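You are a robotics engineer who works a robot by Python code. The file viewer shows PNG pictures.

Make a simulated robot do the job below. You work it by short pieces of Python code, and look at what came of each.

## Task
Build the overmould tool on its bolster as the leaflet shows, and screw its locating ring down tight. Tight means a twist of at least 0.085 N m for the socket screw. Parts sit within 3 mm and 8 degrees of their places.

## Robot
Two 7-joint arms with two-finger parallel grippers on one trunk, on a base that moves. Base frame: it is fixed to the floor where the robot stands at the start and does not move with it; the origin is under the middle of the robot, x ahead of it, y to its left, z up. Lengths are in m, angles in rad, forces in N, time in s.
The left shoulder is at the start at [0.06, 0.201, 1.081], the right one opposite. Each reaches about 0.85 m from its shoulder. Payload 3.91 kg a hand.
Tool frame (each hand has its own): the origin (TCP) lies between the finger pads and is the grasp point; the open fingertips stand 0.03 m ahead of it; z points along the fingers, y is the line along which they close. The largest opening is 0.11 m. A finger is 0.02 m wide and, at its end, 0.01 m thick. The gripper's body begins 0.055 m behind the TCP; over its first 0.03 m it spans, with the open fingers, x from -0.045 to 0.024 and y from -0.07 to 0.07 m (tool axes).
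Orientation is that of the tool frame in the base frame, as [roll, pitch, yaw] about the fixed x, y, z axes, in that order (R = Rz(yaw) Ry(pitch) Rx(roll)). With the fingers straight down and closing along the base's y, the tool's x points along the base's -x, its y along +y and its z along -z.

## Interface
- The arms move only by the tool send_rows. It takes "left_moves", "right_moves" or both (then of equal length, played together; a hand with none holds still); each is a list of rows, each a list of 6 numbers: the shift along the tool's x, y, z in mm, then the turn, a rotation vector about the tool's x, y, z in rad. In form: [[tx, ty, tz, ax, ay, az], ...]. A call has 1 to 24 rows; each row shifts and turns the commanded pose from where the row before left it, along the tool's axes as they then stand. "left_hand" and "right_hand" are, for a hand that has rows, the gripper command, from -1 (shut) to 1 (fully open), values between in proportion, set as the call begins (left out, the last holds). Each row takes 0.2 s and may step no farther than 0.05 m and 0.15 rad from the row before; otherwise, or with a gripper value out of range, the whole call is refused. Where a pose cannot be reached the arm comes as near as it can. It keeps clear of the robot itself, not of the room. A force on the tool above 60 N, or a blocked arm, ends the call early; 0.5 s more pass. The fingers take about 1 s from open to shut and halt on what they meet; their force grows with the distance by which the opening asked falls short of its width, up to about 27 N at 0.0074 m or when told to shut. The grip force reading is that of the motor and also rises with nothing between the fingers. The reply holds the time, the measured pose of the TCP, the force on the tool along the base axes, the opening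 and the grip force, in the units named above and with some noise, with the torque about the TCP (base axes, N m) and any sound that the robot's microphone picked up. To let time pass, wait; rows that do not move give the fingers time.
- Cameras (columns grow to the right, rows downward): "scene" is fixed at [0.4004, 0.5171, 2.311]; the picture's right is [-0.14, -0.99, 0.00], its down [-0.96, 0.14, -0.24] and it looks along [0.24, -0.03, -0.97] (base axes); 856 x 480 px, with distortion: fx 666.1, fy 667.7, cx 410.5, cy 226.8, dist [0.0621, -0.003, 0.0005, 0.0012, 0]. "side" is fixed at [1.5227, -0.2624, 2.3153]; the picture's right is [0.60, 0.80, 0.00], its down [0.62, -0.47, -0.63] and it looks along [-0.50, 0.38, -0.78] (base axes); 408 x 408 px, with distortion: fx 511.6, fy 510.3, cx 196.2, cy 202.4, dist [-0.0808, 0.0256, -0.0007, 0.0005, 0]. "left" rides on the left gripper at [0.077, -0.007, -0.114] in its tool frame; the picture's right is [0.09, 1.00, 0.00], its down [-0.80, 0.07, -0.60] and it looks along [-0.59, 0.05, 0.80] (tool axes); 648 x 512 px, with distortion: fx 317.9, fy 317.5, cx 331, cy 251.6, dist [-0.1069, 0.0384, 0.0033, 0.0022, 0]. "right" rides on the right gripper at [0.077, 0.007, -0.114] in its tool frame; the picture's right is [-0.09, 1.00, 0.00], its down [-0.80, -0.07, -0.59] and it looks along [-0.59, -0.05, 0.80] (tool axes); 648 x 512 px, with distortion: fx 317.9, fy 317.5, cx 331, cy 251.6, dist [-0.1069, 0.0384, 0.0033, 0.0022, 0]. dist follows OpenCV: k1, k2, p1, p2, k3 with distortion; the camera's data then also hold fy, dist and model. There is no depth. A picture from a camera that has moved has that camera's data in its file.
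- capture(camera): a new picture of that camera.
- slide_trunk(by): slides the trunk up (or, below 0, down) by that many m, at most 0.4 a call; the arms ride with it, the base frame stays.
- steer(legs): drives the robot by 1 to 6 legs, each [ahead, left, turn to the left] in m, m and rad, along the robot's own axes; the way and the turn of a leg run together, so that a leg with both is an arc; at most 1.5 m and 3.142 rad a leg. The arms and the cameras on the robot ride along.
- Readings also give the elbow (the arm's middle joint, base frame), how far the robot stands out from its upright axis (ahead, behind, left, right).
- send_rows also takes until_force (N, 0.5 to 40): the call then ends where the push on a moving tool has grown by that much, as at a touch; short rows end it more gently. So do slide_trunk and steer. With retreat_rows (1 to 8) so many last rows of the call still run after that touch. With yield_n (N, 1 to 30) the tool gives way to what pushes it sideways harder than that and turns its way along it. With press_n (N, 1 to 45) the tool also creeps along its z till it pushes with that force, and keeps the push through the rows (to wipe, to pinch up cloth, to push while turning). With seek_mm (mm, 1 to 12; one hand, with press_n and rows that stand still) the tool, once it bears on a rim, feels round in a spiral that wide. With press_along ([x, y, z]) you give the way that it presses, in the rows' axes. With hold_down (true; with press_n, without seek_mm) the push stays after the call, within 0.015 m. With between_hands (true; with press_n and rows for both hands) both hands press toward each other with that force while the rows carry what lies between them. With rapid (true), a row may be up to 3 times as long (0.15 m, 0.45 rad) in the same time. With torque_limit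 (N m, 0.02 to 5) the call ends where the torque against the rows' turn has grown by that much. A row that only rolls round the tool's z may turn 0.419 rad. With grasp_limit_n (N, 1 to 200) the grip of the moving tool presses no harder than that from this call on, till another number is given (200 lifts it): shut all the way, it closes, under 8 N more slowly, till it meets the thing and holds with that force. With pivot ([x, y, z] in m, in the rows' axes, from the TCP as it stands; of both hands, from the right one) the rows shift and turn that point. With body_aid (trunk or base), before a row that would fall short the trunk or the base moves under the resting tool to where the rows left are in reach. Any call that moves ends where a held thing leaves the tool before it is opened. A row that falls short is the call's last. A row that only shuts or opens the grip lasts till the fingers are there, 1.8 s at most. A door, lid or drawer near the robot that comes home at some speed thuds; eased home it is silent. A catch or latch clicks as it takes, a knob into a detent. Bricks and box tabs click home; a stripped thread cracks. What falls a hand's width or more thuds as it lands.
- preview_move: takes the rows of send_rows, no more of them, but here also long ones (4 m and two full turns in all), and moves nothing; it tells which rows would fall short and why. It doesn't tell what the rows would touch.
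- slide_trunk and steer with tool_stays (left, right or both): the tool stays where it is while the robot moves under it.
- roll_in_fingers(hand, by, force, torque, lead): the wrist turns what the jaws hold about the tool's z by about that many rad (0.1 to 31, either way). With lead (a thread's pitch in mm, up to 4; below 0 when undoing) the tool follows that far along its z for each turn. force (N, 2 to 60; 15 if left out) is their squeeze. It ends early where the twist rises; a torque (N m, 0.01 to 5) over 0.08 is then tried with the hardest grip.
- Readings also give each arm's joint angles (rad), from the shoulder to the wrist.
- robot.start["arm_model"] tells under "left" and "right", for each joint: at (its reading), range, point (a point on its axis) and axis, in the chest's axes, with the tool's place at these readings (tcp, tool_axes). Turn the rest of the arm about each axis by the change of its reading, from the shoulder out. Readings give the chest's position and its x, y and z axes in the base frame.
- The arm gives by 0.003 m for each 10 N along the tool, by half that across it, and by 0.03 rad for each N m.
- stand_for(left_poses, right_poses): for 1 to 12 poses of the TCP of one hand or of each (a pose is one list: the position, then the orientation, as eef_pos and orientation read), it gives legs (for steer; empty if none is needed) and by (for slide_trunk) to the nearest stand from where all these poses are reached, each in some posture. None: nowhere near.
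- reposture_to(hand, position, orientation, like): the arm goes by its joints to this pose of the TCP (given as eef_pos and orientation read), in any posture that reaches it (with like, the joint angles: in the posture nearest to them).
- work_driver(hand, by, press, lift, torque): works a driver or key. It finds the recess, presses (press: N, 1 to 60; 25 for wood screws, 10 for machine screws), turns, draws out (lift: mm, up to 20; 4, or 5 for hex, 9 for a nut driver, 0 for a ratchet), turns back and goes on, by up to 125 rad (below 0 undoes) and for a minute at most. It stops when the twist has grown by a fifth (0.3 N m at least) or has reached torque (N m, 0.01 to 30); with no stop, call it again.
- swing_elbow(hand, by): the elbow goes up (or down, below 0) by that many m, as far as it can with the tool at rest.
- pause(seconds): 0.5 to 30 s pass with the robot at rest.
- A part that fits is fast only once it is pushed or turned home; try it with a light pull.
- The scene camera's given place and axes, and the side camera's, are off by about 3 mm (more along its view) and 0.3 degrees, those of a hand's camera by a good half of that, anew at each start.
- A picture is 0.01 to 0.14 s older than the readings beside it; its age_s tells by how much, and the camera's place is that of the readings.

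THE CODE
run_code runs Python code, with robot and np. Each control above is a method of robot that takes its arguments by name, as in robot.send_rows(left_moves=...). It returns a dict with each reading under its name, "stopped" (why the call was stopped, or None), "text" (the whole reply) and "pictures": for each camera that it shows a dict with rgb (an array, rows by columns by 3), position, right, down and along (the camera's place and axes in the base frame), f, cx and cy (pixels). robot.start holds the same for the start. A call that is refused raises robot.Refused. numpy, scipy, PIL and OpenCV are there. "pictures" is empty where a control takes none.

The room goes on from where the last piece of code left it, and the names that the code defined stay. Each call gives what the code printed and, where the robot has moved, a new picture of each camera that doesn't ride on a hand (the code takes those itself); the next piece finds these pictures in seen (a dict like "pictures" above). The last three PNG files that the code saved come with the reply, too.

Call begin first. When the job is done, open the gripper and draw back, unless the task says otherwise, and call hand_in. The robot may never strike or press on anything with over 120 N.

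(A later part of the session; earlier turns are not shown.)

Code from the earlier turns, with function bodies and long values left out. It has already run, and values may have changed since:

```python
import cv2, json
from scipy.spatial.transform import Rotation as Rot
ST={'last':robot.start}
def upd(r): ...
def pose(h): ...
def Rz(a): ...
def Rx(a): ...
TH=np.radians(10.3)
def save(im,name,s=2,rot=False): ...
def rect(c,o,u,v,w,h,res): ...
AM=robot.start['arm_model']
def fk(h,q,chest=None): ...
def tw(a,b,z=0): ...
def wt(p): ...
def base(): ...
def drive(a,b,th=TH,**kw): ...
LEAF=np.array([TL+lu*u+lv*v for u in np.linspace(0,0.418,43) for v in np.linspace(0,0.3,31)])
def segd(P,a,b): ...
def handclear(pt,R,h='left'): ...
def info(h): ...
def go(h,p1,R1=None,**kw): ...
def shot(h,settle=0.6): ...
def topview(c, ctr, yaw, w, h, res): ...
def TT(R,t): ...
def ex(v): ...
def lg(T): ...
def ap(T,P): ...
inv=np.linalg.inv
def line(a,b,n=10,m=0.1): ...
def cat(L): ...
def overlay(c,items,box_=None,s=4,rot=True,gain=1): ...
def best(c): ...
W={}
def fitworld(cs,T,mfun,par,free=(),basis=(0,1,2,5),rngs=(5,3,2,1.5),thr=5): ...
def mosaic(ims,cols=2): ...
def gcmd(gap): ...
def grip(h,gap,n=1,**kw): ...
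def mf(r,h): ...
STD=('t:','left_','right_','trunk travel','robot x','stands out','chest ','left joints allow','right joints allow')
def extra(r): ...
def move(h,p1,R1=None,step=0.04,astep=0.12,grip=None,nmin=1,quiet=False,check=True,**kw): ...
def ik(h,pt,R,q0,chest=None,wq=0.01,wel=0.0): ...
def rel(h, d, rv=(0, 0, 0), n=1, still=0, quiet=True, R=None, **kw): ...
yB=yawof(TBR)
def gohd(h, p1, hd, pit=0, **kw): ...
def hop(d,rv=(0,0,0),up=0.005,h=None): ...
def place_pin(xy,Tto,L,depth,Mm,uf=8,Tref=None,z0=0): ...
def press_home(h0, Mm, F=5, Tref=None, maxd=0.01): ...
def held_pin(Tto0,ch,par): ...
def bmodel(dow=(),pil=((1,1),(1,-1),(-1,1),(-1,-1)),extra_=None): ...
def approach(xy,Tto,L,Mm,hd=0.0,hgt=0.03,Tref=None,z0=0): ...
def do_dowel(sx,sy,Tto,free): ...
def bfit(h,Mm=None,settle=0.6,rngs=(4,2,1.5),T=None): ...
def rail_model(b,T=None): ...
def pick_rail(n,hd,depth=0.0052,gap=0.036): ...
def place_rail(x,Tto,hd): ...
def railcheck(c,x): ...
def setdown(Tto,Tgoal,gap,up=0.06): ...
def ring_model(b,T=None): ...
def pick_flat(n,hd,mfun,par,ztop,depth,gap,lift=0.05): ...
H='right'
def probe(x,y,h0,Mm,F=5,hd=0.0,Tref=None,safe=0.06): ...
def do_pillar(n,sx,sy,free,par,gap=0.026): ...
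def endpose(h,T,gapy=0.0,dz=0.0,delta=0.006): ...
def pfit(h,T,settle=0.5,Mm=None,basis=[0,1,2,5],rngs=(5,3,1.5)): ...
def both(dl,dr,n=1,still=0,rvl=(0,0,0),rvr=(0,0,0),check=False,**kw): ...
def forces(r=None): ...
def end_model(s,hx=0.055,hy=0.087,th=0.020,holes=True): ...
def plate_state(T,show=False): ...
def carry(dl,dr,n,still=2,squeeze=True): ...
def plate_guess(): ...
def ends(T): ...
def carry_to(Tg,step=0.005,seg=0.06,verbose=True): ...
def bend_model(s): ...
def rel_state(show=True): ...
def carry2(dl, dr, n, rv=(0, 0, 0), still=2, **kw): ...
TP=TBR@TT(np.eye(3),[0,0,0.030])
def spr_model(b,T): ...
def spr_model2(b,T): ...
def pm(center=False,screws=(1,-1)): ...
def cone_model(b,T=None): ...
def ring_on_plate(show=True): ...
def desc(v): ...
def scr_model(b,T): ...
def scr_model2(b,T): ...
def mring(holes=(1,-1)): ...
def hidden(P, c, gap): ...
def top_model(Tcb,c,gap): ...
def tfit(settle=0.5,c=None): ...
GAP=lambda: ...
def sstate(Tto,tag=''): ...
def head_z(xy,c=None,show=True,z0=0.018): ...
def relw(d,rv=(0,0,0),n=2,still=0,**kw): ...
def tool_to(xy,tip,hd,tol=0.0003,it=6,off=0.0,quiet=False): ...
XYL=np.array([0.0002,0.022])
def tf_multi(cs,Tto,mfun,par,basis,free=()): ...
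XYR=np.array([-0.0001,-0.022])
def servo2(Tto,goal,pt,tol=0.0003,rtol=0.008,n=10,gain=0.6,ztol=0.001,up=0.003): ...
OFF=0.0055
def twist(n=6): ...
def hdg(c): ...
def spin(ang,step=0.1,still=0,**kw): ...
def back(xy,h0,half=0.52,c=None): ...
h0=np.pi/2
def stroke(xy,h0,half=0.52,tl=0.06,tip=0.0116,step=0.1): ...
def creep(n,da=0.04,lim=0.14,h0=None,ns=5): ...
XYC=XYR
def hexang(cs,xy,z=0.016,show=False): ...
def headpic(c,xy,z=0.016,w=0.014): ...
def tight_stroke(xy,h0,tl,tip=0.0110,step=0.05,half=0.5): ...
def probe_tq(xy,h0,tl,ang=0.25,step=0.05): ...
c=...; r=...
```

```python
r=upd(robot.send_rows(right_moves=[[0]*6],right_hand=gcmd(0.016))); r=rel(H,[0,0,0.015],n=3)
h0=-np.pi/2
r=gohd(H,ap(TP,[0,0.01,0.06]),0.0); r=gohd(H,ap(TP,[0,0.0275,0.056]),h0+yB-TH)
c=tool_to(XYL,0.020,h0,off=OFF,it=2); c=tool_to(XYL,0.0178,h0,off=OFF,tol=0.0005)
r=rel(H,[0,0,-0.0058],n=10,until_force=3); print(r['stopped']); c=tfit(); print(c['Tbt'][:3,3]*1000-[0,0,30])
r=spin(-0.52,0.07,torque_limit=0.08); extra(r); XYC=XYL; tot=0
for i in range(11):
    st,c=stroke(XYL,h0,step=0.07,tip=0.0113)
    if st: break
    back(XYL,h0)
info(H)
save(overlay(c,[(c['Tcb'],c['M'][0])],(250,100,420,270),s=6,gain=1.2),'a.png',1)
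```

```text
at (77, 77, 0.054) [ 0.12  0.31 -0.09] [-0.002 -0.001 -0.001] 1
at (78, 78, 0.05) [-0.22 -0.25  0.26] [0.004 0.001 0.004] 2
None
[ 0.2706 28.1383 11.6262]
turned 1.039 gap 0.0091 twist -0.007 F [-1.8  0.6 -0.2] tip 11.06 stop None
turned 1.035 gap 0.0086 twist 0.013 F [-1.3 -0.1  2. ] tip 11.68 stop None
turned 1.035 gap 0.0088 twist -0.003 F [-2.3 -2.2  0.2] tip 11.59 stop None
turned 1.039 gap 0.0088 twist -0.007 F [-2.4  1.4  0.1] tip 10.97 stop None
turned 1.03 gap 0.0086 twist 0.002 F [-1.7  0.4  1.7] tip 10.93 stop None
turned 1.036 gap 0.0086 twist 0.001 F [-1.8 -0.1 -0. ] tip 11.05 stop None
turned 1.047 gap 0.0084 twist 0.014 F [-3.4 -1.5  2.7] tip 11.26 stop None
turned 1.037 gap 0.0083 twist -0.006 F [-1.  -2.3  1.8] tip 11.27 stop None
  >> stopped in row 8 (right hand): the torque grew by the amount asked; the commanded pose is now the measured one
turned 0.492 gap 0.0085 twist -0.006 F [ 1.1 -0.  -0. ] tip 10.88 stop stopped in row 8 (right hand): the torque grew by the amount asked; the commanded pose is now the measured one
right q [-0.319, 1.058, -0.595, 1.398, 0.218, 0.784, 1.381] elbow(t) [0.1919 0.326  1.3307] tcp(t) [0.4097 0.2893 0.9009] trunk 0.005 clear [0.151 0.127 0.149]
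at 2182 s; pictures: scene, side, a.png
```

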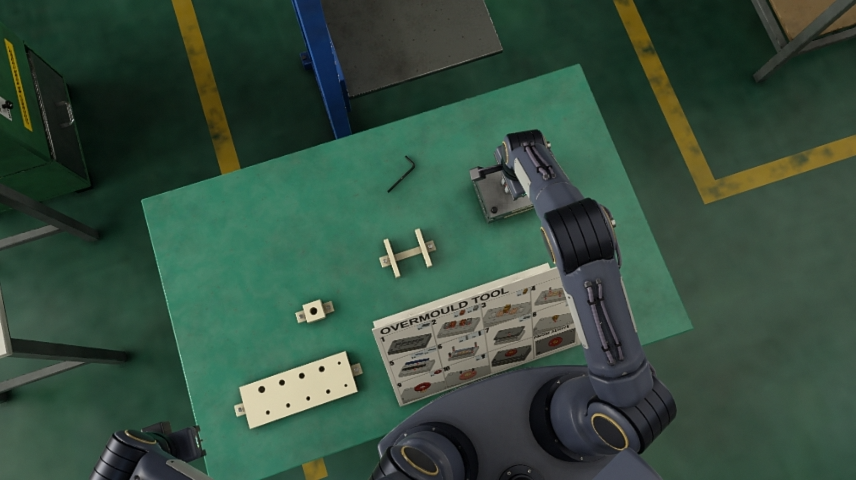

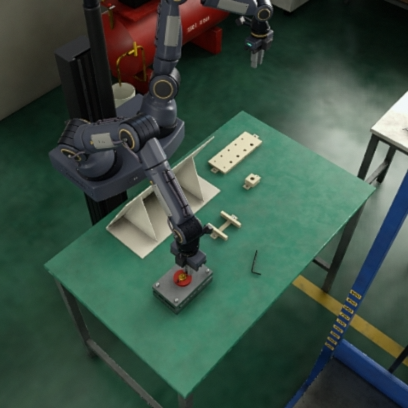

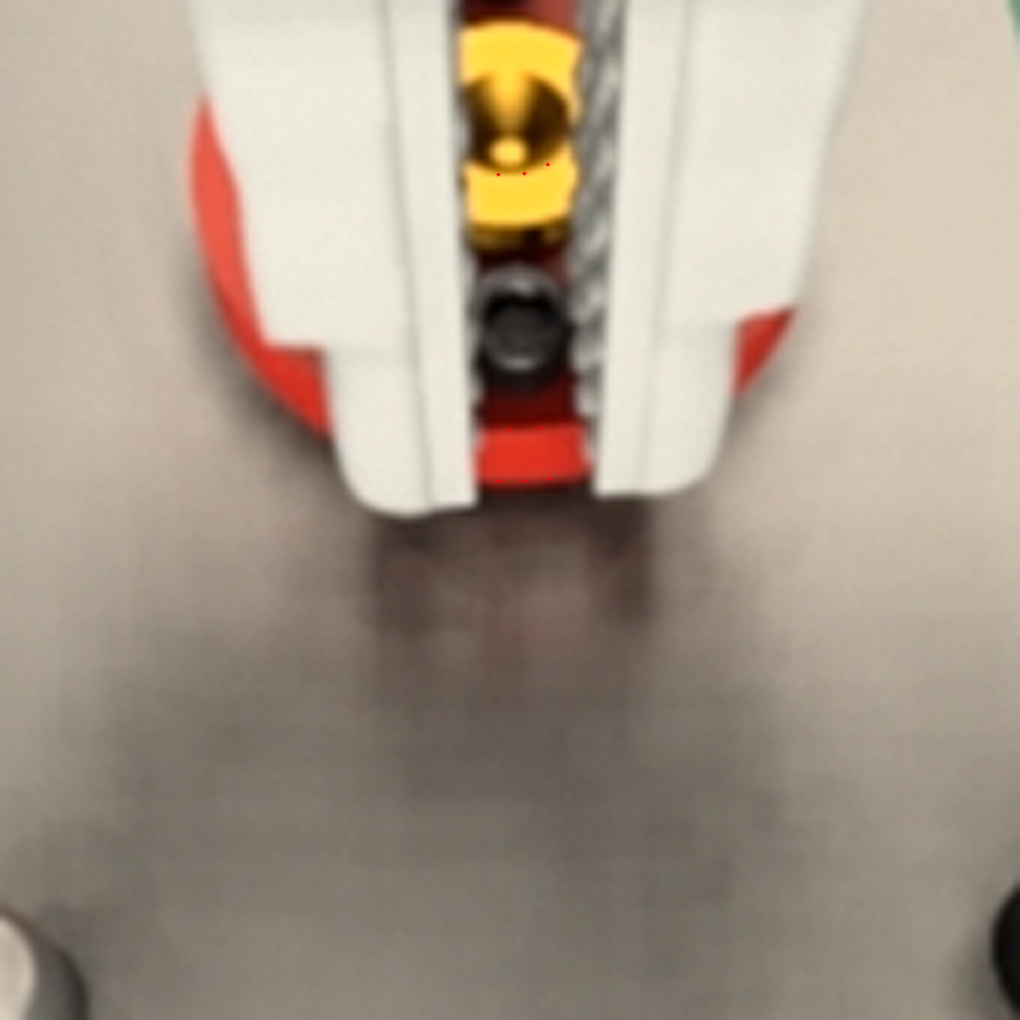

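```python
def hexm(xy,n=3):
    cs=[tfit(0.5) for i in range(n)]; return cs[-1],[float(v) if np.isscalar(v) else v for v in hexang(cs,xy)[:2]]
ims=[]
c,hx=hexm(XYL); print(round(np.degrees(hdg(c)-h0),1),hx); ims.append(headpic(c,XYL))
for tl in (0.08,0.10,0.12,0.12):
    r,c=probe_tq(XYL,h0,tl,ang=0.15)
    c,hx=hexm(XYL); print('   ',round(np.degrees(hdg(c)-h0),1),hx); ims.append(headpic(c,XYL))
    if hdg(c)-h0<-0.42: break
save(mosaic(ims,5),'a.png',1)
```

```text
2.0 [33.5, 0.042]
limit 0.08 start twist 0.016 [1.4 0.1 0.2] turned 0.141 stopped False hd -0.11 gap 0.0086 screw in tool [-5.8  0.1 24.9] []
    -6.3 [27.1, 0.036]
limit 0.1 start twist 0.02 [-1.3  0.6  1.8] turned 0.151 stopped False hd -0.26 gap 0.0085 screw in tool [-5.6  0.2 24.9] []
    -15.0 [20.3, 0.031]
limit 0.12 start twist 0.015 [ 1.6 -0.3  1.9] turned 0.145 stopped False hd -0.41 gap 0.0085 screw in tool [-5.4  0.1 24.9] []
    -23.6 [11.7, 0.015]
limit 0.12 start twist 0.026 [ 1.7 -0.5  0. ] turned 0.091 stopped False hd -0.5 gap 0.009 screw in tool [-5.3  0.1 24.8] []
    -29.8 [9.2, 0.031]
at 2204 s; pictures: scene, side, a.png
```

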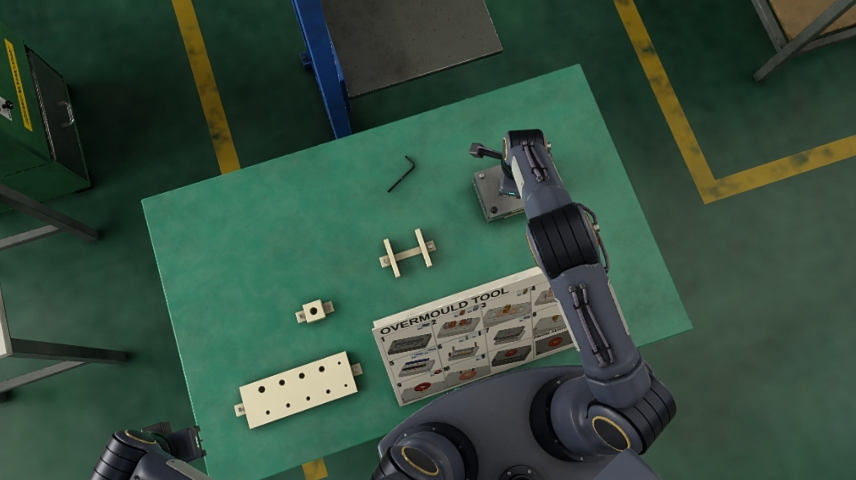

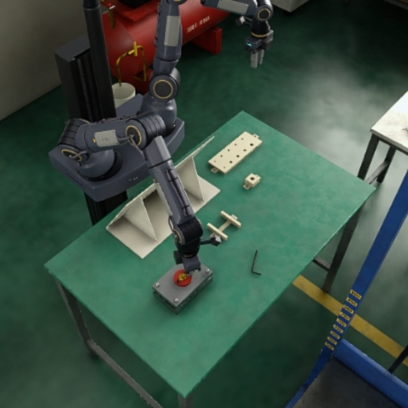

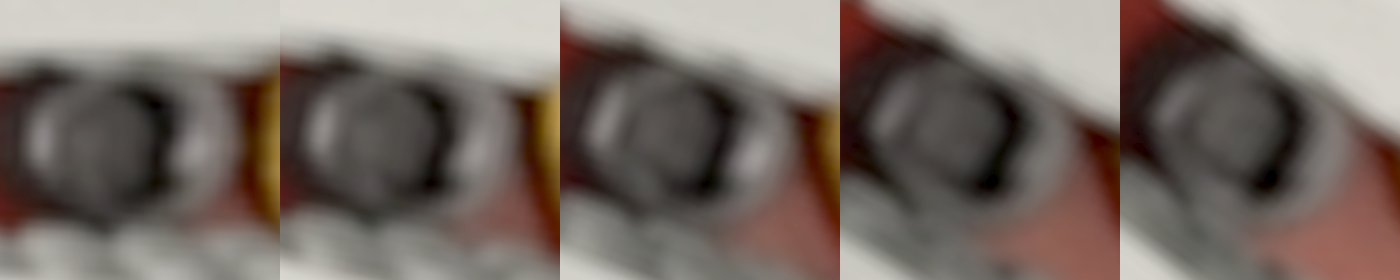

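```python
def regrip(xy,h0,half=0.5,tip=0.0110):
    back(xy,h0,half=half)
    c=tool_to(xy,tip,h0+half,off=OFF,tol=0.0004,it=6,quiet=True)
    r=upd(robot.send_rows(right_moves=[[0]*6]*2,right_hand=-1))
def track(xy,h0,tls,ang=0.2):
    ims=[]
    c,hx=hexm(xy); print(round(np.degrees(hdg(c)-h0),1),hx); ims.append(headpic(c,xy))
    for tl in tls:
        r,c=probe_tq(xy,h0,tl,ang=ang)
        c,hx=hexm(xy); print('   ',round(np.degrees(hdg(c)-h0),1),hx); ims.append(headpic(c,xy))
        if hdg(c)-h0<-0.42: break
    save(mosaic(ims,3),'a.png',1)
regrip(XYL,h0); track(XYL,h0,(0.08,0.08,0.10,0.10,0.12))
```

```text
28.9 [57.5, 0.037]
limit 0.08 start twist 0.029 [-2.3  1.  -0.1] turned 0.023 stopped True hd 0.48 gap 0.0088 screw in tool [-5.1  0.1 24.6] []
    27.7 [55.6, 0.069]
limit 0.08 start twist 0.018 [ 1.4 -0.5 -0.1] turned 0.032 stopped True hd 0.45 gap 0.0088 screw in tool [-5.3  0.2 24.6] []
    26.0 [0.3, 0.048]
limit 0.1 start twist 0.014 [ 1.4 -0.1  0.1] turned 0.194 stopped False hd 0.26 gap 0.0089 screw in tool [-5.3  0.2 24.6] []
    14.7 [53.6, 0.045]
limit 0.1 start twist 0.011 [ 1.3  0.  -0.2] turned 0.196 stopped False hd 0.06 gap 0.0088 screw in tool [-4.9  0.1 24.6] []
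    3.4 [46.4, 0.025]
limit 0.12 start twist -0.012 [-2.3  0.9  0.1] turned 0.202 stopped False hd -0.14 gap 0.0083 screw in tool [-5.1  0.2 24.7] []
    -8.3 [11.1, 0.049]
at 2238 s; pictures: scene, side, a.png
```

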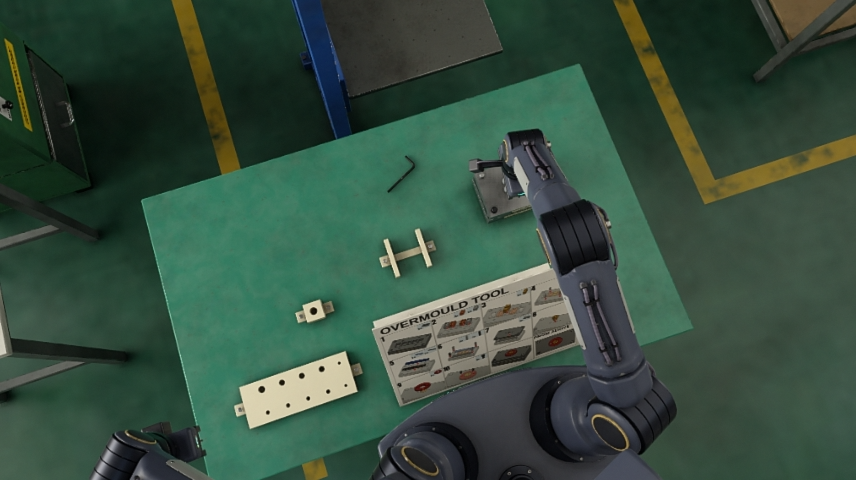

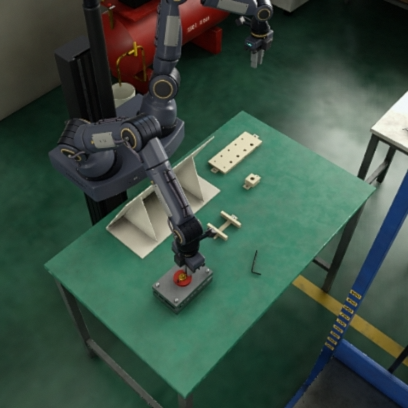

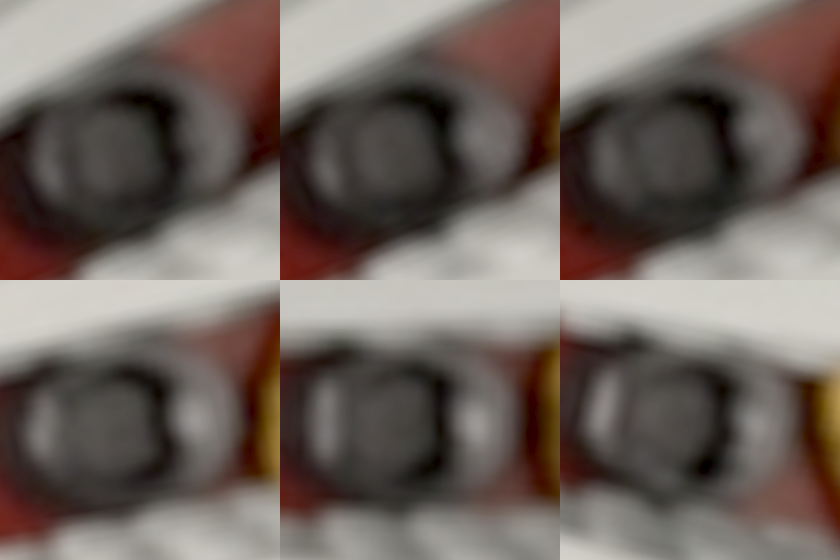

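```python
r=upd(robot.send_rows(right_moves=[[0]*6],right_hand=gcmd(0.016))); r=rel(H,[0,0,0.02],n=3)
r=gohd(H,tw(0.41,0.30,0.97),0.0,grip=gcmd(0.06)); info(H)
KA=np.array([0.8524,0.5105,0.8025]); KB=np.array([0.9345,0.4574,0.8025]); print(wt(KA),wt(KB))
ims=[]
for c in W['key']:
    ims.append(topview(c,(KA+KB)/2,TH,0.13,0.13,0.0002)); print(wt(c['T'][:3,3]))
save(mosaic(ims,2),'a.png',1)
```

```text
right q [-0.192, 0.859, -0.258, 1.398, -0.199, 0.913, 0.141] elbow(t) [0.1631 0.264  1.3655] tcp(t) [0.4106 0.3004 0.97  ] trunk 0.005 clear [0.175 0.162 0.104]
[0.5014 0.5446 0.8025] [0.5726 0.4777 0.8025]
[0.3708 0.5217 1.0017]
at 2244 s; pictures: scene, side, a.png
```

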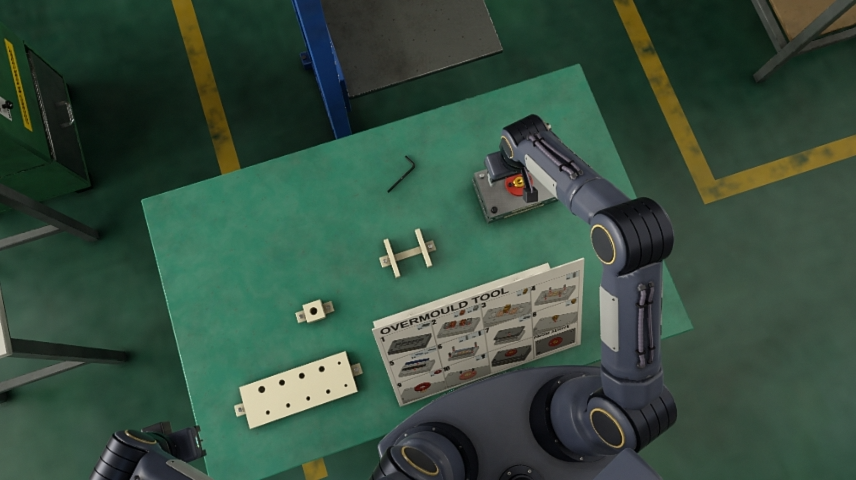

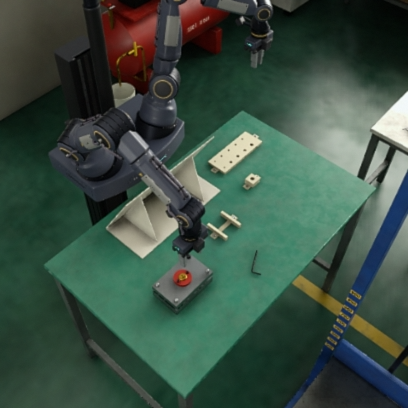

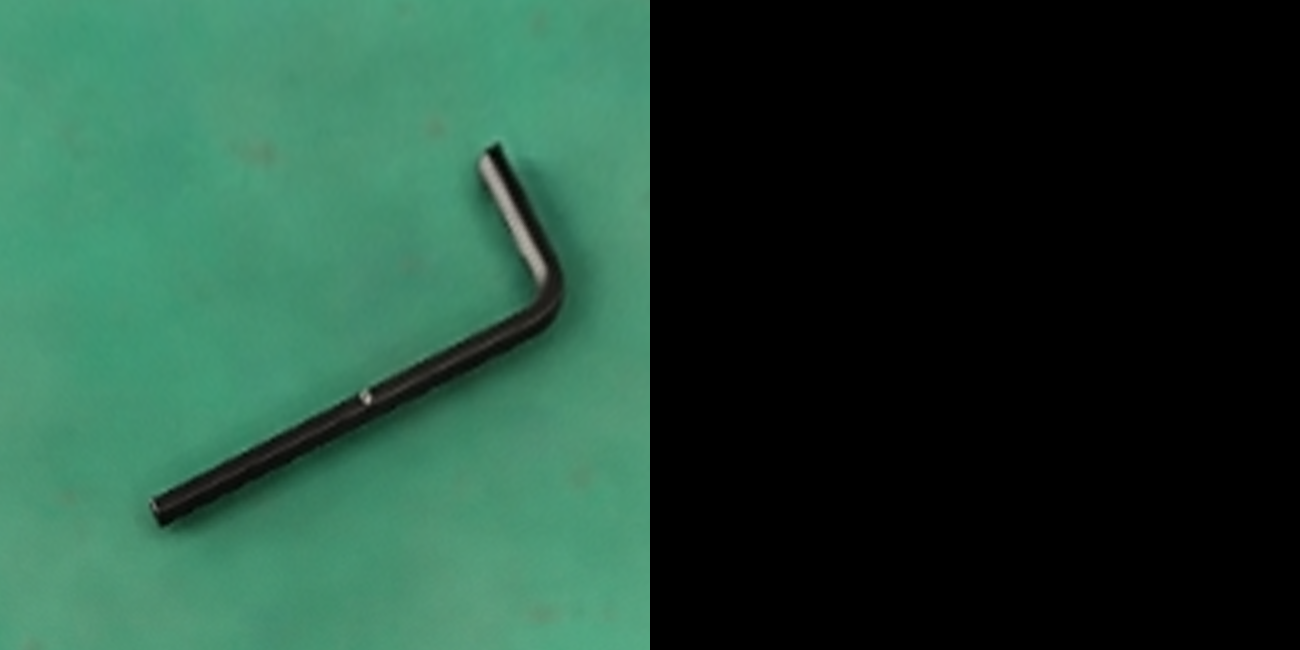

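```python
cK=tw(0.5404,0.4636,0.8029); yK=TH+np.radians(116.8)
RK0=np.c_[Rz(yK)@[1,0,0],Rz(yK-np.pi/2)@[1,0,0],[0,0,-1]]; TK0=TT(RK0,cK); print(np.linalg.det(RK0))
TG={1:TT(np.eye(3),[0.070,0,-0.0276]),2:TT(Rz(np.pi),[0.070,0,-0.0276])}
TRC=TT(np.c_[[-1,0,0],[0,0,1],[0,1,0]],[0.004,-0.020,0]); print(np.linalg.det(TRC[:3,:3]))
cp0=np.array(ST['last']['chest position']); cR0=np.array(ST['last']['chest axes']).T; b0=wt(base()[0])
def chest_at(a,b): return (cp0+tw(a,b,0)-tw(b0[0],b0[1],0),cR0)
Q0={'left':[0.0,0.85,0.2,1.3,-0.45,1.0,-0.3],'right':[-0.1,0.9,-0.2,1.35,-0.25,0.9,0.1]}
def test(h,T,ch,q0=None):
    q,err,pts=ik(h,T[:3,3],T[:3,:3],Q0[h] if q0 is None else q0,ch); lo,hi=np.array(AM[h]['range']).T
    _,_,t,Rt=fk(h,q,ch); er=np.linalg.norm(Rot.from_matrix(Rt.T@T[:3,:3]).as_rotvec())
    cl=min(segd(LEAF,pts[1],pts[3])-0.06,segd(LEAF,pts[3],pts[5])-0.055,handclear(t,Rt,h))
    return q,err+er*0.1,np.minimum(q-lo,hi-q).min(),cl,pts
for h,bs in (('left',(0.35,0.42,0.5)),('right',(0.5,0.6,0.7))):
    for b in bs:
        for o in (1,2):
            q,err,mg,cl,pts=test(h,TK0@TG[o],chest_at(-0.15,b)); print(h,b,o,q.round(2),round(err,4),round(mg,2),round(cl,3))
```

```text
0.9999999999999999
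1.0
left 0.35 1 [ 0.08  1.41  0.17  0.72 -0.59  1.08 -0.86] 0.0 0.65 0.044
left 0.35 2 [-0.08  1.42 -0.3   0.72 -0.06  1.02  2.1 ] 0.0 0.64 0.055
left 0.42 1 [-0.03  1.47  0.16  0.66 -0.58  1.1  -0.76] 0.0 0.59 0.038
left 0.42 2 [-0.17  1.48 -0.27  0.66 -0.09  1.05  2.22] 0.0 0.58 0.049
left 0.5 1 [-0.17  1.6   0.16  0.48 -0.55  1.19 -0.69] 0.0 0.44 0.018
left 0.5 2 [-0.25  1.6  -0.16  0.48 -0.19  1.16  2.36] 0.0 0.44 0.026
right 0.5 1 [-0.3   1.8  -0.17  0.1  -0.17  1.36  1.48] 0.0001 0.07 -0.026
right 0.5 2 [-0.3   1.8  -0.1   0.1  -0.25  1.36 -1.66] 0.0002 0.06 -0.026
right 0.6 1 [-0.23  1.53 -0.31  0.6  -0.04  1.09  1.33] 0.0 0.53 0.042
right 0.6 2 [-0.12  1.52  0.07  0.6  -0.47  1.12 -1.68] 0.0 0.54 0.035
right 0.7 1 [-0.1   1.42 -0.34  0.73 -0.02  1.02  1.16] 0.0 0.64 0.056
right 0.7 2 [ 0.05  1.4   0.1   0.73 -0.52  1.06 -1.8 ] 0.0 0.66 0.047
at 2244 s; pictures: none, as the robot has not moved
```

```python
res=[]
ch=chest_at(-0.15,0.42)
for o in (1,2):
  for hx in np.radians([-170,-150,-130,-110,-90,170,150,130]):   # heading of the long arm (corner -> free end)
    for tilt in np.radians([45,65,90]):
      for (a,b,z) in ((0.42,0.46,0.98),(0.42,0.46,1.05),(0.46,0.42,1.0),(0.38,0.42,1.15)):
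        R=np.c_[Rz(TH+hx)@[1,0,0],Rz(TH+hx-np.pi/2)@[1,0,0],[0,0,-1]]@Rx(tilt)
        if R[2,1]>0: R=np.c_[Rz(TH+hx)@[1,0,0],Rz(TH+hx-np.pi/2)@[1,0,0],[0,0,-1]]@Rx(-tilt)
        TKh=TT(R,tw(a,b,z))
        ql,el,ml,cll,pl=test('left',TKh@TG[o],ch); qr,er,mr,clr,pr=test('right',TKh@TRC,ch)
        if max(el,er)<0.002:
            d=min(np.linalg.norm(pl[i]-pr[j]) for i in (3,4,5,6) for j in (3,4,5,6))
            res.append((round(min(ml,mr),2),round(min(cll,clr),3),round(d,2),o,round(np.degrees(hx)),round(np.degrees(tilt)),(a,b,z),ql.round(2),qr.round(2)))
res.sort(key=lambda x:-min(x[0],0.7)-min(x[1],0.1)*5)
for x in res[:22]: print(x)
```

```text
(np.float64(0.79), np.float64(0.107), np.float64(0.23), 1, 170, 45, (0.46, 0.42, 1.0), array([ 0.21,  0.96,  0.46,  1.34,  0.07,  1.  , -0.11]), array([-0.39,  1.02, -0.52,  1.29, -2.07, -1.  , -0.37]))
(np.float64(0.7), np.float64(0.122), np.float64(0.23), 1, 170, 45, (0.38, 0.42, 1.15), array([0.12, 0.53, 0.45, 1.56, 0.25, 1.13, 0.01]), array([ 0.46,  0.85,  1.17,  1.52, -0.55,  0.92, -2.3 ]))
(np.float64(0.71), np.float64(0.116), np.float64(0.23), 1, 170, 65, (0.38, 0.42, 1.15), array([ 0.4 ,  0.65,  0.63,  1.61,  0.48,  1.11, -0.24]), array([ 0.05,  0.71,  0.72,  1.35, -0.45,  1.15, -2.29]))
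(np.float64(0.69), np.float64(0.104), np.float64(0.23), 1, 150, 45, (0.42, 0.46, 0.98), array([ 0.27,  1.01,  0.44,  1.23, -0.02,  1.32, -0.4 ]), array([-0.43,  0.9 , -0.28,  1.66, -1.82, -0.44, -0.43]))
(np.float64(0.66), np.float64(0.093), np.float64(0.23), 1, 170, 45, (0.42, 0.46, 1.05), array([ 0.27,  0.75,  0.45,  1.5 ,  0.15,  1.05, -0.15]), array([ 0.34,  1.07,  1.  ,  1.44, -0.66,  0.77, -2.34]))
(np.float64(0.71), np.float64(0.085), np.float64(0.23), 1, 170, 90, (0.42, 0.46, 0.98), array([ 0.69,  1.35,  0.75,  1.32,  0.35,  1.25, -0.57]), array([-0.31,  1.14,  0.32,  1.04, -0.64,  1.24, -2.2 ]))
(np.float64(0.73), np.float64(0.077), np.float64(0.23), 1, 170, 65, (0.42, 0.46, 1.05), array([ 0.5 ,  0.91,  0.63,  1.47,  0.31,  1.11, -0.34]), array([ 0.  ,  0.96,  0.66,  1.27, -0.58,  1.  , -2.27]))
(np.float64(0.58), np.float64(0.104), np.float64(0.23), 1, 170, 65, (0.46, 0.42, 1.0), array([ 0.42,  1.12,  0.64,  1.29,  0.22,  1.07, -0.31]), array([ 0.08,  1.06,  0.63,  1.16, -0.58,  0.99, -2.42]))
(np.float64(0.58), np.float64(0.112), np.float64(0.23), 1, 150, 45, (0.46, 0.42, 1.0), array([ 0.15,  1.12,  0.46,  0.99, -0.02,  1.42, -0.32]), array([ 0.36,  1.05,  0.83,  1.52, -0.87,  0.47, -1.96]))
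(np.float64(0.58), np.float64(0.125), np.float64(0.23), 2, 170, 65, (0.46, 0.42, 1.0), array([ 0.01,  1.02, -0.1 ,  1.29, -2.26, -1.29, -0.68]), array([ 0.08,  1.06,  0.63,  1.16, -0.58,  0.99, -2.42]))
(np.float64(0.57), np.float64(0.133), np.float64(0.23), 1, 150, 45, (0.42, 0.46, 1.05), array([ 0.23,  0.9 ,  0.45,  1.2 ,  0.03,  1.43, -0.34]), array([ 0.24,  0.9 ,  0.8 ,  1.64, -0.88,  0.44, -1.75]))
(np.float64(0.75), np.float64(0.072), np.float64(0.23), 1, 170, 65, (0.42, 0.46, 0.98), array([ 0.55,  1.06,  0.62,  1.45,  0.23,  1.04, -0.41]), array([ 0.05,  1.07,  0.65,  1.32, -0.68,  0.87, -2.26]))
(np.float64(0.55), np.float64(0.103), np.float64(0.23), 2, 170, 65, (0.42, 0.46, 0.98), array([ 0.12,  0.96, -0.07,  1.46, -2.31, -1.25, -0.8 ]), array([ 0.05,  1.07,  0.65,  1.32, -0.68,  0.87, -2.26]))
(np.float64(0.82), np.float64(0.064), np.float64(0.23), 1, 170, 45, (0.42, 0.46, 0.98), array([ 0.33,  0.88,  0.46,  1.53,  0.09,  0.92, -0.21]), array([-0.43,  0.99, -0.41,  1.46, -2.04, -0.83, -0.44]))
(np.float64(0.52), np.float64(0.128), np.float64(0.23), 1, 150, 45, (0.38, 0.42, 1.15), array([ 0.12,  0.7 ,  0.48,  1.28,  0.13,  1.48, -0.19]), array([ 0.4 ,  0.66,  1.02,  1.71, -0.66,  0.62, -1.85]))
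(np.float64(0.52), np.float64(0.122), np.float64(0.23), 2, 170, 45, (0.38, 0.42, 1.15), array([ 0.6 ,  1.  ,  1.45,  1.56, -0.61,  1.24, -2.49]), array([ 0.46,  0.85,  1.17,  1.52, -0.55,  0.92, -2.3 ]))
(np.float64(0.52), np.float64(0.136), np.float64(0.23), 2, 170, 65, (0.42, 0.46, 1.05), array([ 0.08,  0.81, -0.05,  1.47, -2.34, -1.3 , -0.67]), array([ 0.  ,  0.96,  0.66,  1.27, -0.58,  1.  , -2.27]))
(np.float64(0.52), np.float64(0.116), np.float64(0.23), 2, 170, 65, (0.38, 0.42, 1.15), array([-0.  ,  0.57,  0.05,  1.61, -2.35, -1.26, -0.47]), array([ 0.05,  0.71,  0.72,  1.35, -0.45,  1.15, -2.29]))
(np.float64(0.65), np.float64(0.072), np.float64(0.23), 1, 170, 90, (0.46, 0.42, 1.0), array([ 0.56,  1.39,  0.79,  1.17,  0.35,  1.24, -0.48]), array([-0.27,  1.15,  0.28,  0.88, -0.6 ,  1.33, -2.35]))
(np.float64(0.52), np.float64(0.096), np.float64(0.23), 2, 170, 90, (0.42, 0.46, 1.05), array([ 0.32,  1.03,  0.16,  1.4 , -2.2 , -1.49, -0.81]), array([-0.36,  1.06,  0.32,  0.96, -0.59,  1.39, -2.23]))
(np.float64(0.62), np.float64(0.072), np.float64(0.23), 1, 170, 90, (0.42, 0.46, 1.05), array([ 0.68,  1.19,  0.79,  1.4 ,  0.43,  1.24, -0.5 ]), array([-0.36,  1.06,  0.32,  0.96, -0.59,  1.39, -2.23]))
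(np.float64(0.47), np.float64(0.134), np.float64(0.23), 1, 150, 65, (0.38, 0.42, 1.15), array([ 0.3 ,  0.84,  0.61,  1.26,  0.3 ,  1.54, -0.27]), array([-0.04,  0.61,  0.6 ,  1.46, -0.49,  1.  , -1.91]))
at 2244 s; pictures: none, as the robot has not moved
```

```python
def key_model(b,T,xr=((0.012,0.088),),yr=((0.011,0.032),),tip=False):
    o=inv(T)[:3,3]; rc=b['af']/1000/np.sqrt(3); Ls=[]
    an=np.radians(np.arange(6)*60.0); U=np.c_[rc*np.sin(an),rc*np.cos(an)]   # (in-plane, z): corners along z
    for ax,rr in ((0,xr),(1,yr)):
        ov=np.array([o[1-ax],o[2]]); d=U-ov; ang=np.arctan2(ov[0]*d[:,1]-ov[1]*d[:,0],-(d@ov))
        for k in (ang.argmin(),ang.argmax()):
            for s0,s1 in rr:
                p=lambda s:((s,U[k,0],U[k,1]) if ax==0 else (U[k,0],s,U[k,1]))
                Ls.append(line(p(s0),p(s1),max(4,int((s1-s0)/0.002)),0.0))
    P,Tn=cat(Ls); return P,Tn,np.zeros(len(P))
KP=dict(af=5.0)
r=gohd(H,tw(0.40,0.28,1.02),0.0); r=drive(-0.15,0.37); info('right'); info('left')
r=gohd('left',tw(0.28,0.74,1.16),0,grip=gcmd(0.03)); info('left')
r=gohd('left',tw(0.42,0.60,1.05),-0.6); info('left')
Tg=TK0@TG[1]
r=go('left',Tg[:3,3]+[0,0,0.09],Tg[:3,:3],quiet=True); info('left')
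c1=best(shot('left',0.6))
r=go('left',Tg[:3,3]+[0,0,0.05]-RK0[:,0]*0.035,Tg[:3,:3],quiet=True); info('left')
c2=best(shot('left',0.6))
TK1,q=fitworld([c1,c2],TK0,key_model,KP,('af',),basis=(0,1,5),rngs=(6,3,2,1.5)); print(lg(inv(TK0)@TK1))
save(mosaic([overlay(c,[(inv(c['T'])@TK1,key_model(KP,inv(c['T'])@TK1)[0])],(230,40,440,310),s=3.5) for c in (c1,c2)],2),'a.png',1)
```

```text
base [-0.1481  0.3611] hd 0.0012 stop None t 2246.1 trunk [-0.585, 0.005]
right q [-0.194, 0.74, -0.264, 1.412, -0.202, 1.016, 0.106] elbow(t) [0.1348 0.1217 1.3935] tcp(t) [0.3992 0.1434 1.0184] trunk 0.005 clear [0.212 0.211 0.135]
left q [0.661, -0.093, -0.213, 1.693, -0.248, 1.272, -0.827] elbow(t) [-0.1153  0.6631  1.4627] tcp(t) [0.0858 0.8788 1.1685] trunk 0.005 clear [0.217 0.332 0.188]
left q [0.318, 0.229, 0.099, 1.534, -0.377, 1.318, -0.136] elbow(t) [-0.0173  0.7001  1.4418] tcp(t) [0.2834 0.7436 1.1579] trunk 0.005 clear [0.217 0.261 0.101]
left q [0.103, 0.73, 0.211, 1.293, -0.527, 1.201, -0.339] elbow(t) [0.1327 0.6752 1.3712] tcp(t) [0.4175 0.5969 1.0511] trunk 0.005 clear [0.188 0.201 0.145]
left q [0.047, 1.234, 0.257, 0.812, -0.637, 1.196, -0.803] elbow(t) [0.2283 0.6179 1.2398] tcp(t) [0.509  0.5292 0.9216] trunk 0.005 clear [0.089 0.117 0.238]
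left q [-0.012, 1.414, 0.243, 0.599, -0.637, 1.229, -0.806] elbow(t) [0.243  0.5847 1.1921] tcp(t) [0.5267 0.4951 0.8801] trunk 0.005 clear [0.05  0.078 0.267]
fit [0.9063 0.4384 0.8029 0.    ] yaw(t) 117.0 {'af': 5.63} n 186 good 173 med 0.19
[-0.0001  0.0011  0.      0.      0.     -0.0033]
at 2253 s; pictures: scene, side, a.png
```

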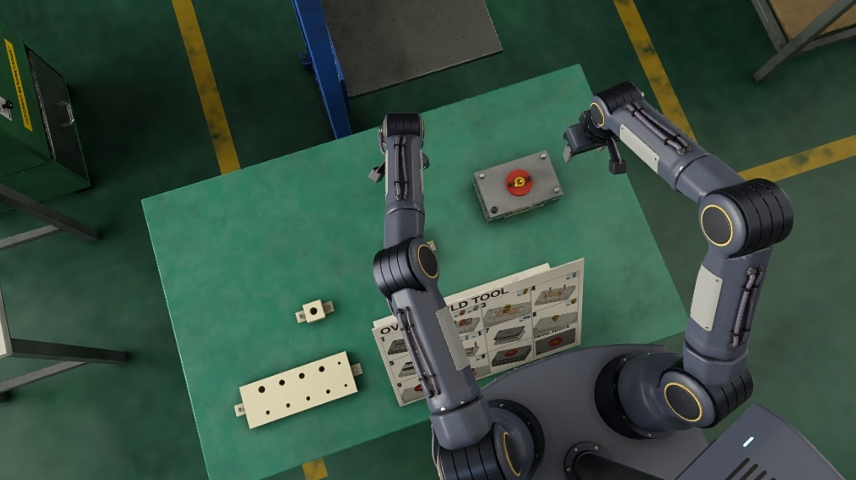

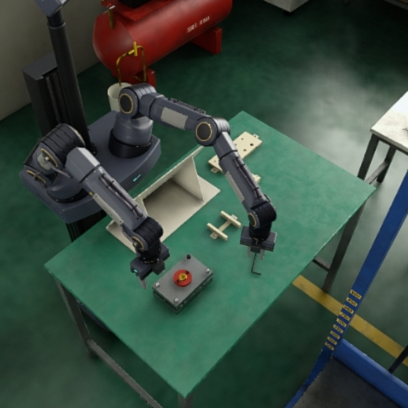

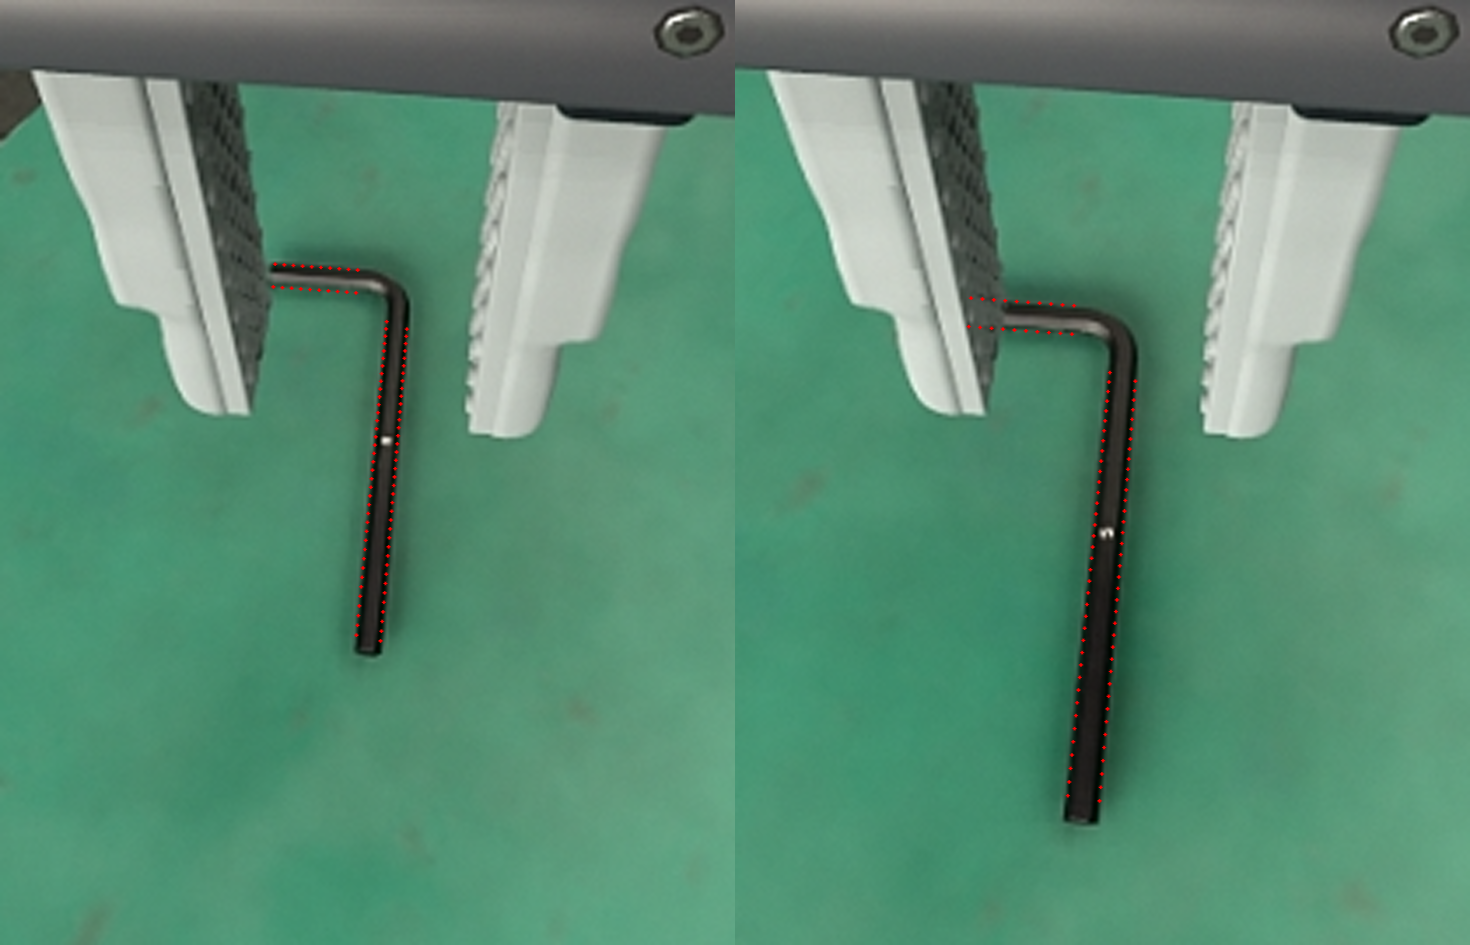

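```python
def key_model(b,T):
    xr=b.get('xr',((0.012,0.088),)); yr=b.get('yr',((0.011,0.032),))
    o=inv(T)[:3,3]; rc=b['af']/1000/np.sqrt(3); Ls=[]
    an=np.radians(np.arange(6)*60.0); U=np.c_[rc*np.cos(an),rc*np.sin(an)]   # (in-plane, z): corners in plane
    for ax,rr in ((0,xr),(1,yr)):
        ov=np.array([o[1-ax],o[2]]); d=U-ov; ang=np.arctan2(ov[0]*d[:,1]-ov[1]*d[:,0],-(d@ov))
        for k in (ang.argmin(),ang.argmax()):
            for s0,s1 in rr:
                p=lambda s:((s,U[k,0],U[k,1]) if ax==0 else (U[k,0],s,U[k,1]))
                Ls.append(line(p(s0),p(s1),max(4,int((s1-s0)/0.002)),0.0))
    P,Tn=cat(Ls); return P,Tn,np.zeros(len(P))
TK1[2,3]=0.8025
r=grip('left',0.06); c2=best(shot('left',0.6))
TK1,q=fitworld([c2],TK1,key_model,KP,('af',),basis=(0,1,5),rngs=(3,2,1.5)); KEY_HOME=TK1.copy()
im=rect(c2,ap(TK1,[-0.01,-0.01,0]),TK1[:3,0],TK1[:3,1],0.11,0.055,0.0001).copy()
for s in range(0,111,10): cv2.line(im,(s*10,0),(s*10,12),(255,0,0),1)
for s in range(0,56,5): cv2.line(im,(0,s*10),(12,s*10),(255,0,0),1)
save(im,'b.png',1)
Tg=TK1@TT(np.eye(3),[0.072,0,-0.028])
r=move('left',Tg[:3,3]+[0,0,0.03],Tg[:3,:3],step=0.02,quiet=True); r=move('left',Tg[:3,3]+[0,0,0.008],Tg[:3,:3],step=0.01,quiet=True); info('left')
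for i in range(4):
    c=best(shot('left',0.5)); T1,_=fitworld([c],TK1,key_model,dict(KP,yr=((0.011,0.022),)),(),basis=(0,1,5),rngs=(4,2,1.5))
    E=inv(T1@TT(np.eye(3),[0.072,0,-0.028]))@c['Tt']; e=lg(E); print((e[:3]*1000).round(2),e[3:].round(4))
    if abs(e[1])<0.0005 and abs(e[0])<0.002 and np.abs(e[3:]).max()<0.012 or i==3: break
    hop(T1[:3,:3]@np.r_[-e[:2]*0.8,0],T1[:3,:3]@(-e[3:]*(np.abs(e[3:])>0.006)),h='left',up=0.003)
t=inv(c['T'])@T1; save(overlay(c,[(t,key_model(KP,t)[0])],(220,100,460,320),s=4),'a.png',1)
```

```text
left t 2254.0 pos [0.8869, 0.467, 0.8792] ori [-3.141, -0.004, 2.216] F [0.1, 0.0, -0.2] T [0.01, 0.02, -0.02] gap 0.0599 gf 0.1  
fit [0.9066 0.4376 0.8025 0.    ] yaw(t) 117.0 {'af': 4.94} n 96 good 95 med 0.1
left q [0.079, 1.396, 0.251, 0.745, -0.686, 1.105, -0.785] elbow(t) [0.2409 0.6096 1.1835] tcp(t) [0.508  0.5267 0.8369] trunk 0.005 clear [0.044 0.07  0.263]
fit [0.9072 0.4378 0.8025 0.    ] yaw(t) 117.0 {} n 79 good 78 med 0.07
[-0.44 -1.93 -5.93] [ 0.0021  0.0074 -0.0013]
fit [0.9077 0.4371 0.8025 0.    ] yaw(t) 117.1 {} n 79 good 78 med 0.08
[ 1.73 -0.18 -6.55] [ 0.0037 -0.005  -0.0018]
at 2259 s; pictures: scene, side, b.png, a.png
```

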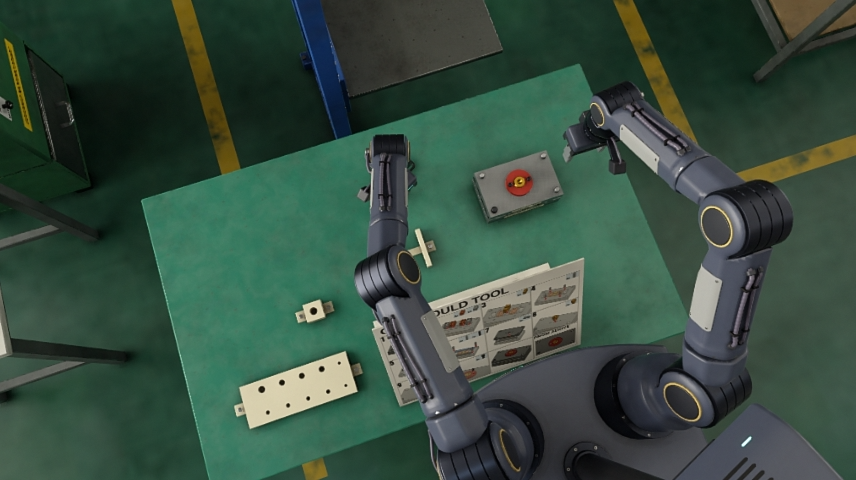

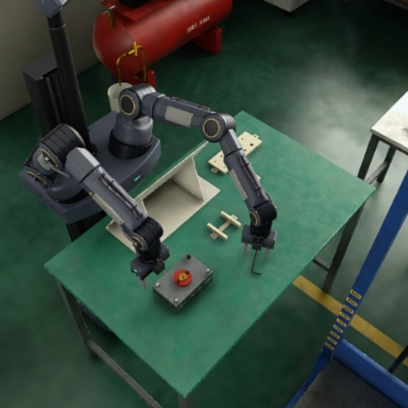

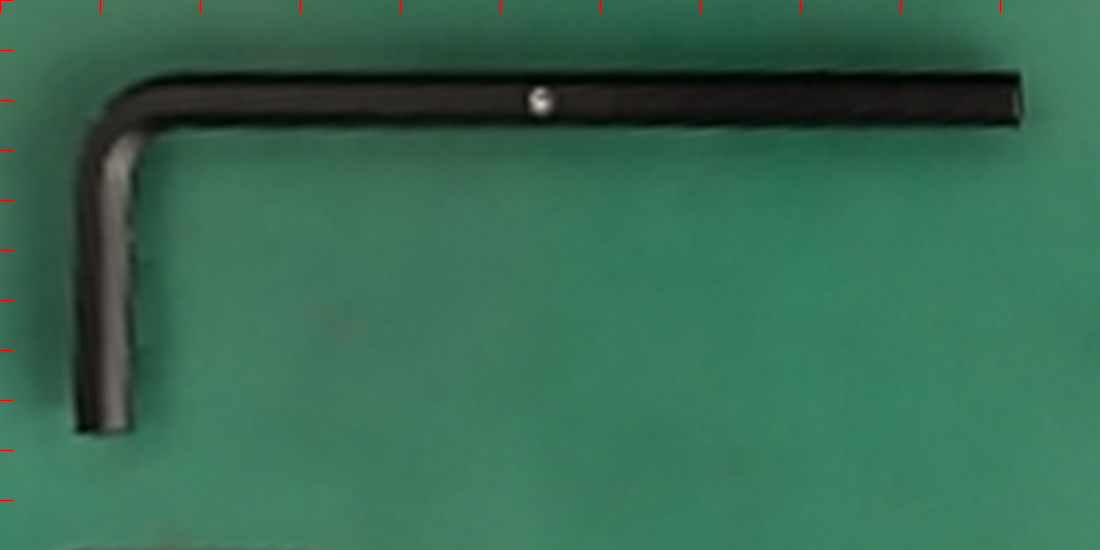

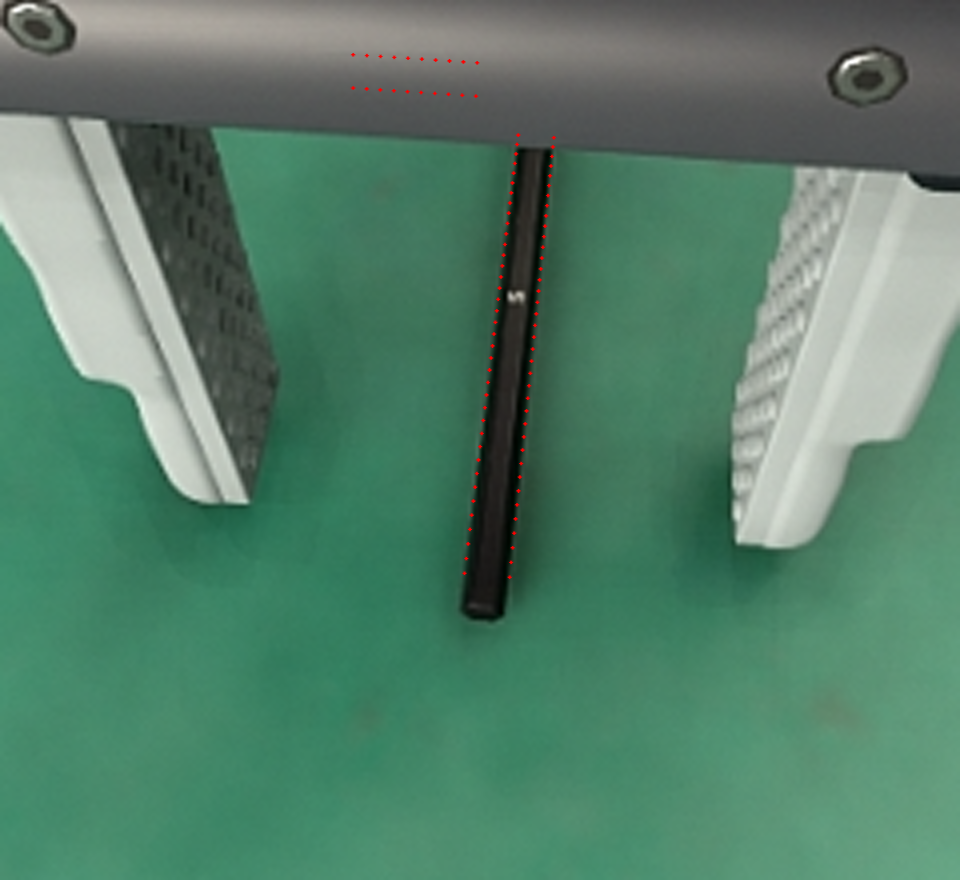

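```python
r=grip('left',0.018)
r=rel('left',[0,0,-0.009],n=18,until_force=2); print(r['stopped']); r=upd(robot.pause(seconds=0.6)); print(pose('left')[0],mf(r,'left'))
r=rel('left',[0,0,0.0006+max(0,mf(r,'left')[2])*0.0003],n=2,still=3); print(pose('left')[0],mf(r,'left'))
c=best(shot('left',0.5)); T1,_=fitworld([c],TK1,key_model,dict(KP,xr=((0.03,0.088),),yr=()),(),basis=(1,5),rngs=(4,2,1.5)); print((lg(inv(T1)@c['Tt'])*1000).round(1), c['Tt'][:3,3])
t=inv(c['T'])@T1; save(overlay(c,[(t,key_model(KP,t)[0])],(260,100,420,300),s=4),'a.png',1)
```

```text
left t 2260.2 pos [0.8626, 0.4946, 0.837] ori [-3.137, 0.003, 2.226] F [-0.5, -0.2, -0.1] T [0.01, 0.0, 0.01] gap 0.018 gf 0.1  
  >> stopped in row 14 (left hand): the force on the tool changed by as much as was asked; the commanded pose now lies on the row's line, as far along as the tool got
stopped in row 14 (left hand): the force on the tool changed by as much as was asked; the commanded pose now lies on the row's line, as far along as the tool got
[0.8611 0.4946 0.8296] [-0.46  0.1  -0.06]
[0.8626 0.4954 0.8317] [-0.33 -0.69 -0.01]
fit [0.9071 0.438  0.8025 0.    ] yaw(t) 117.1 {} n 56 good 55 med 0.11
[ 72.2  -0.6 -28.2   4.2  -3.6  -1.2] [0.8628 0.495  0.8307]
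at 2266 s; pictures: scene, side, a.png
```

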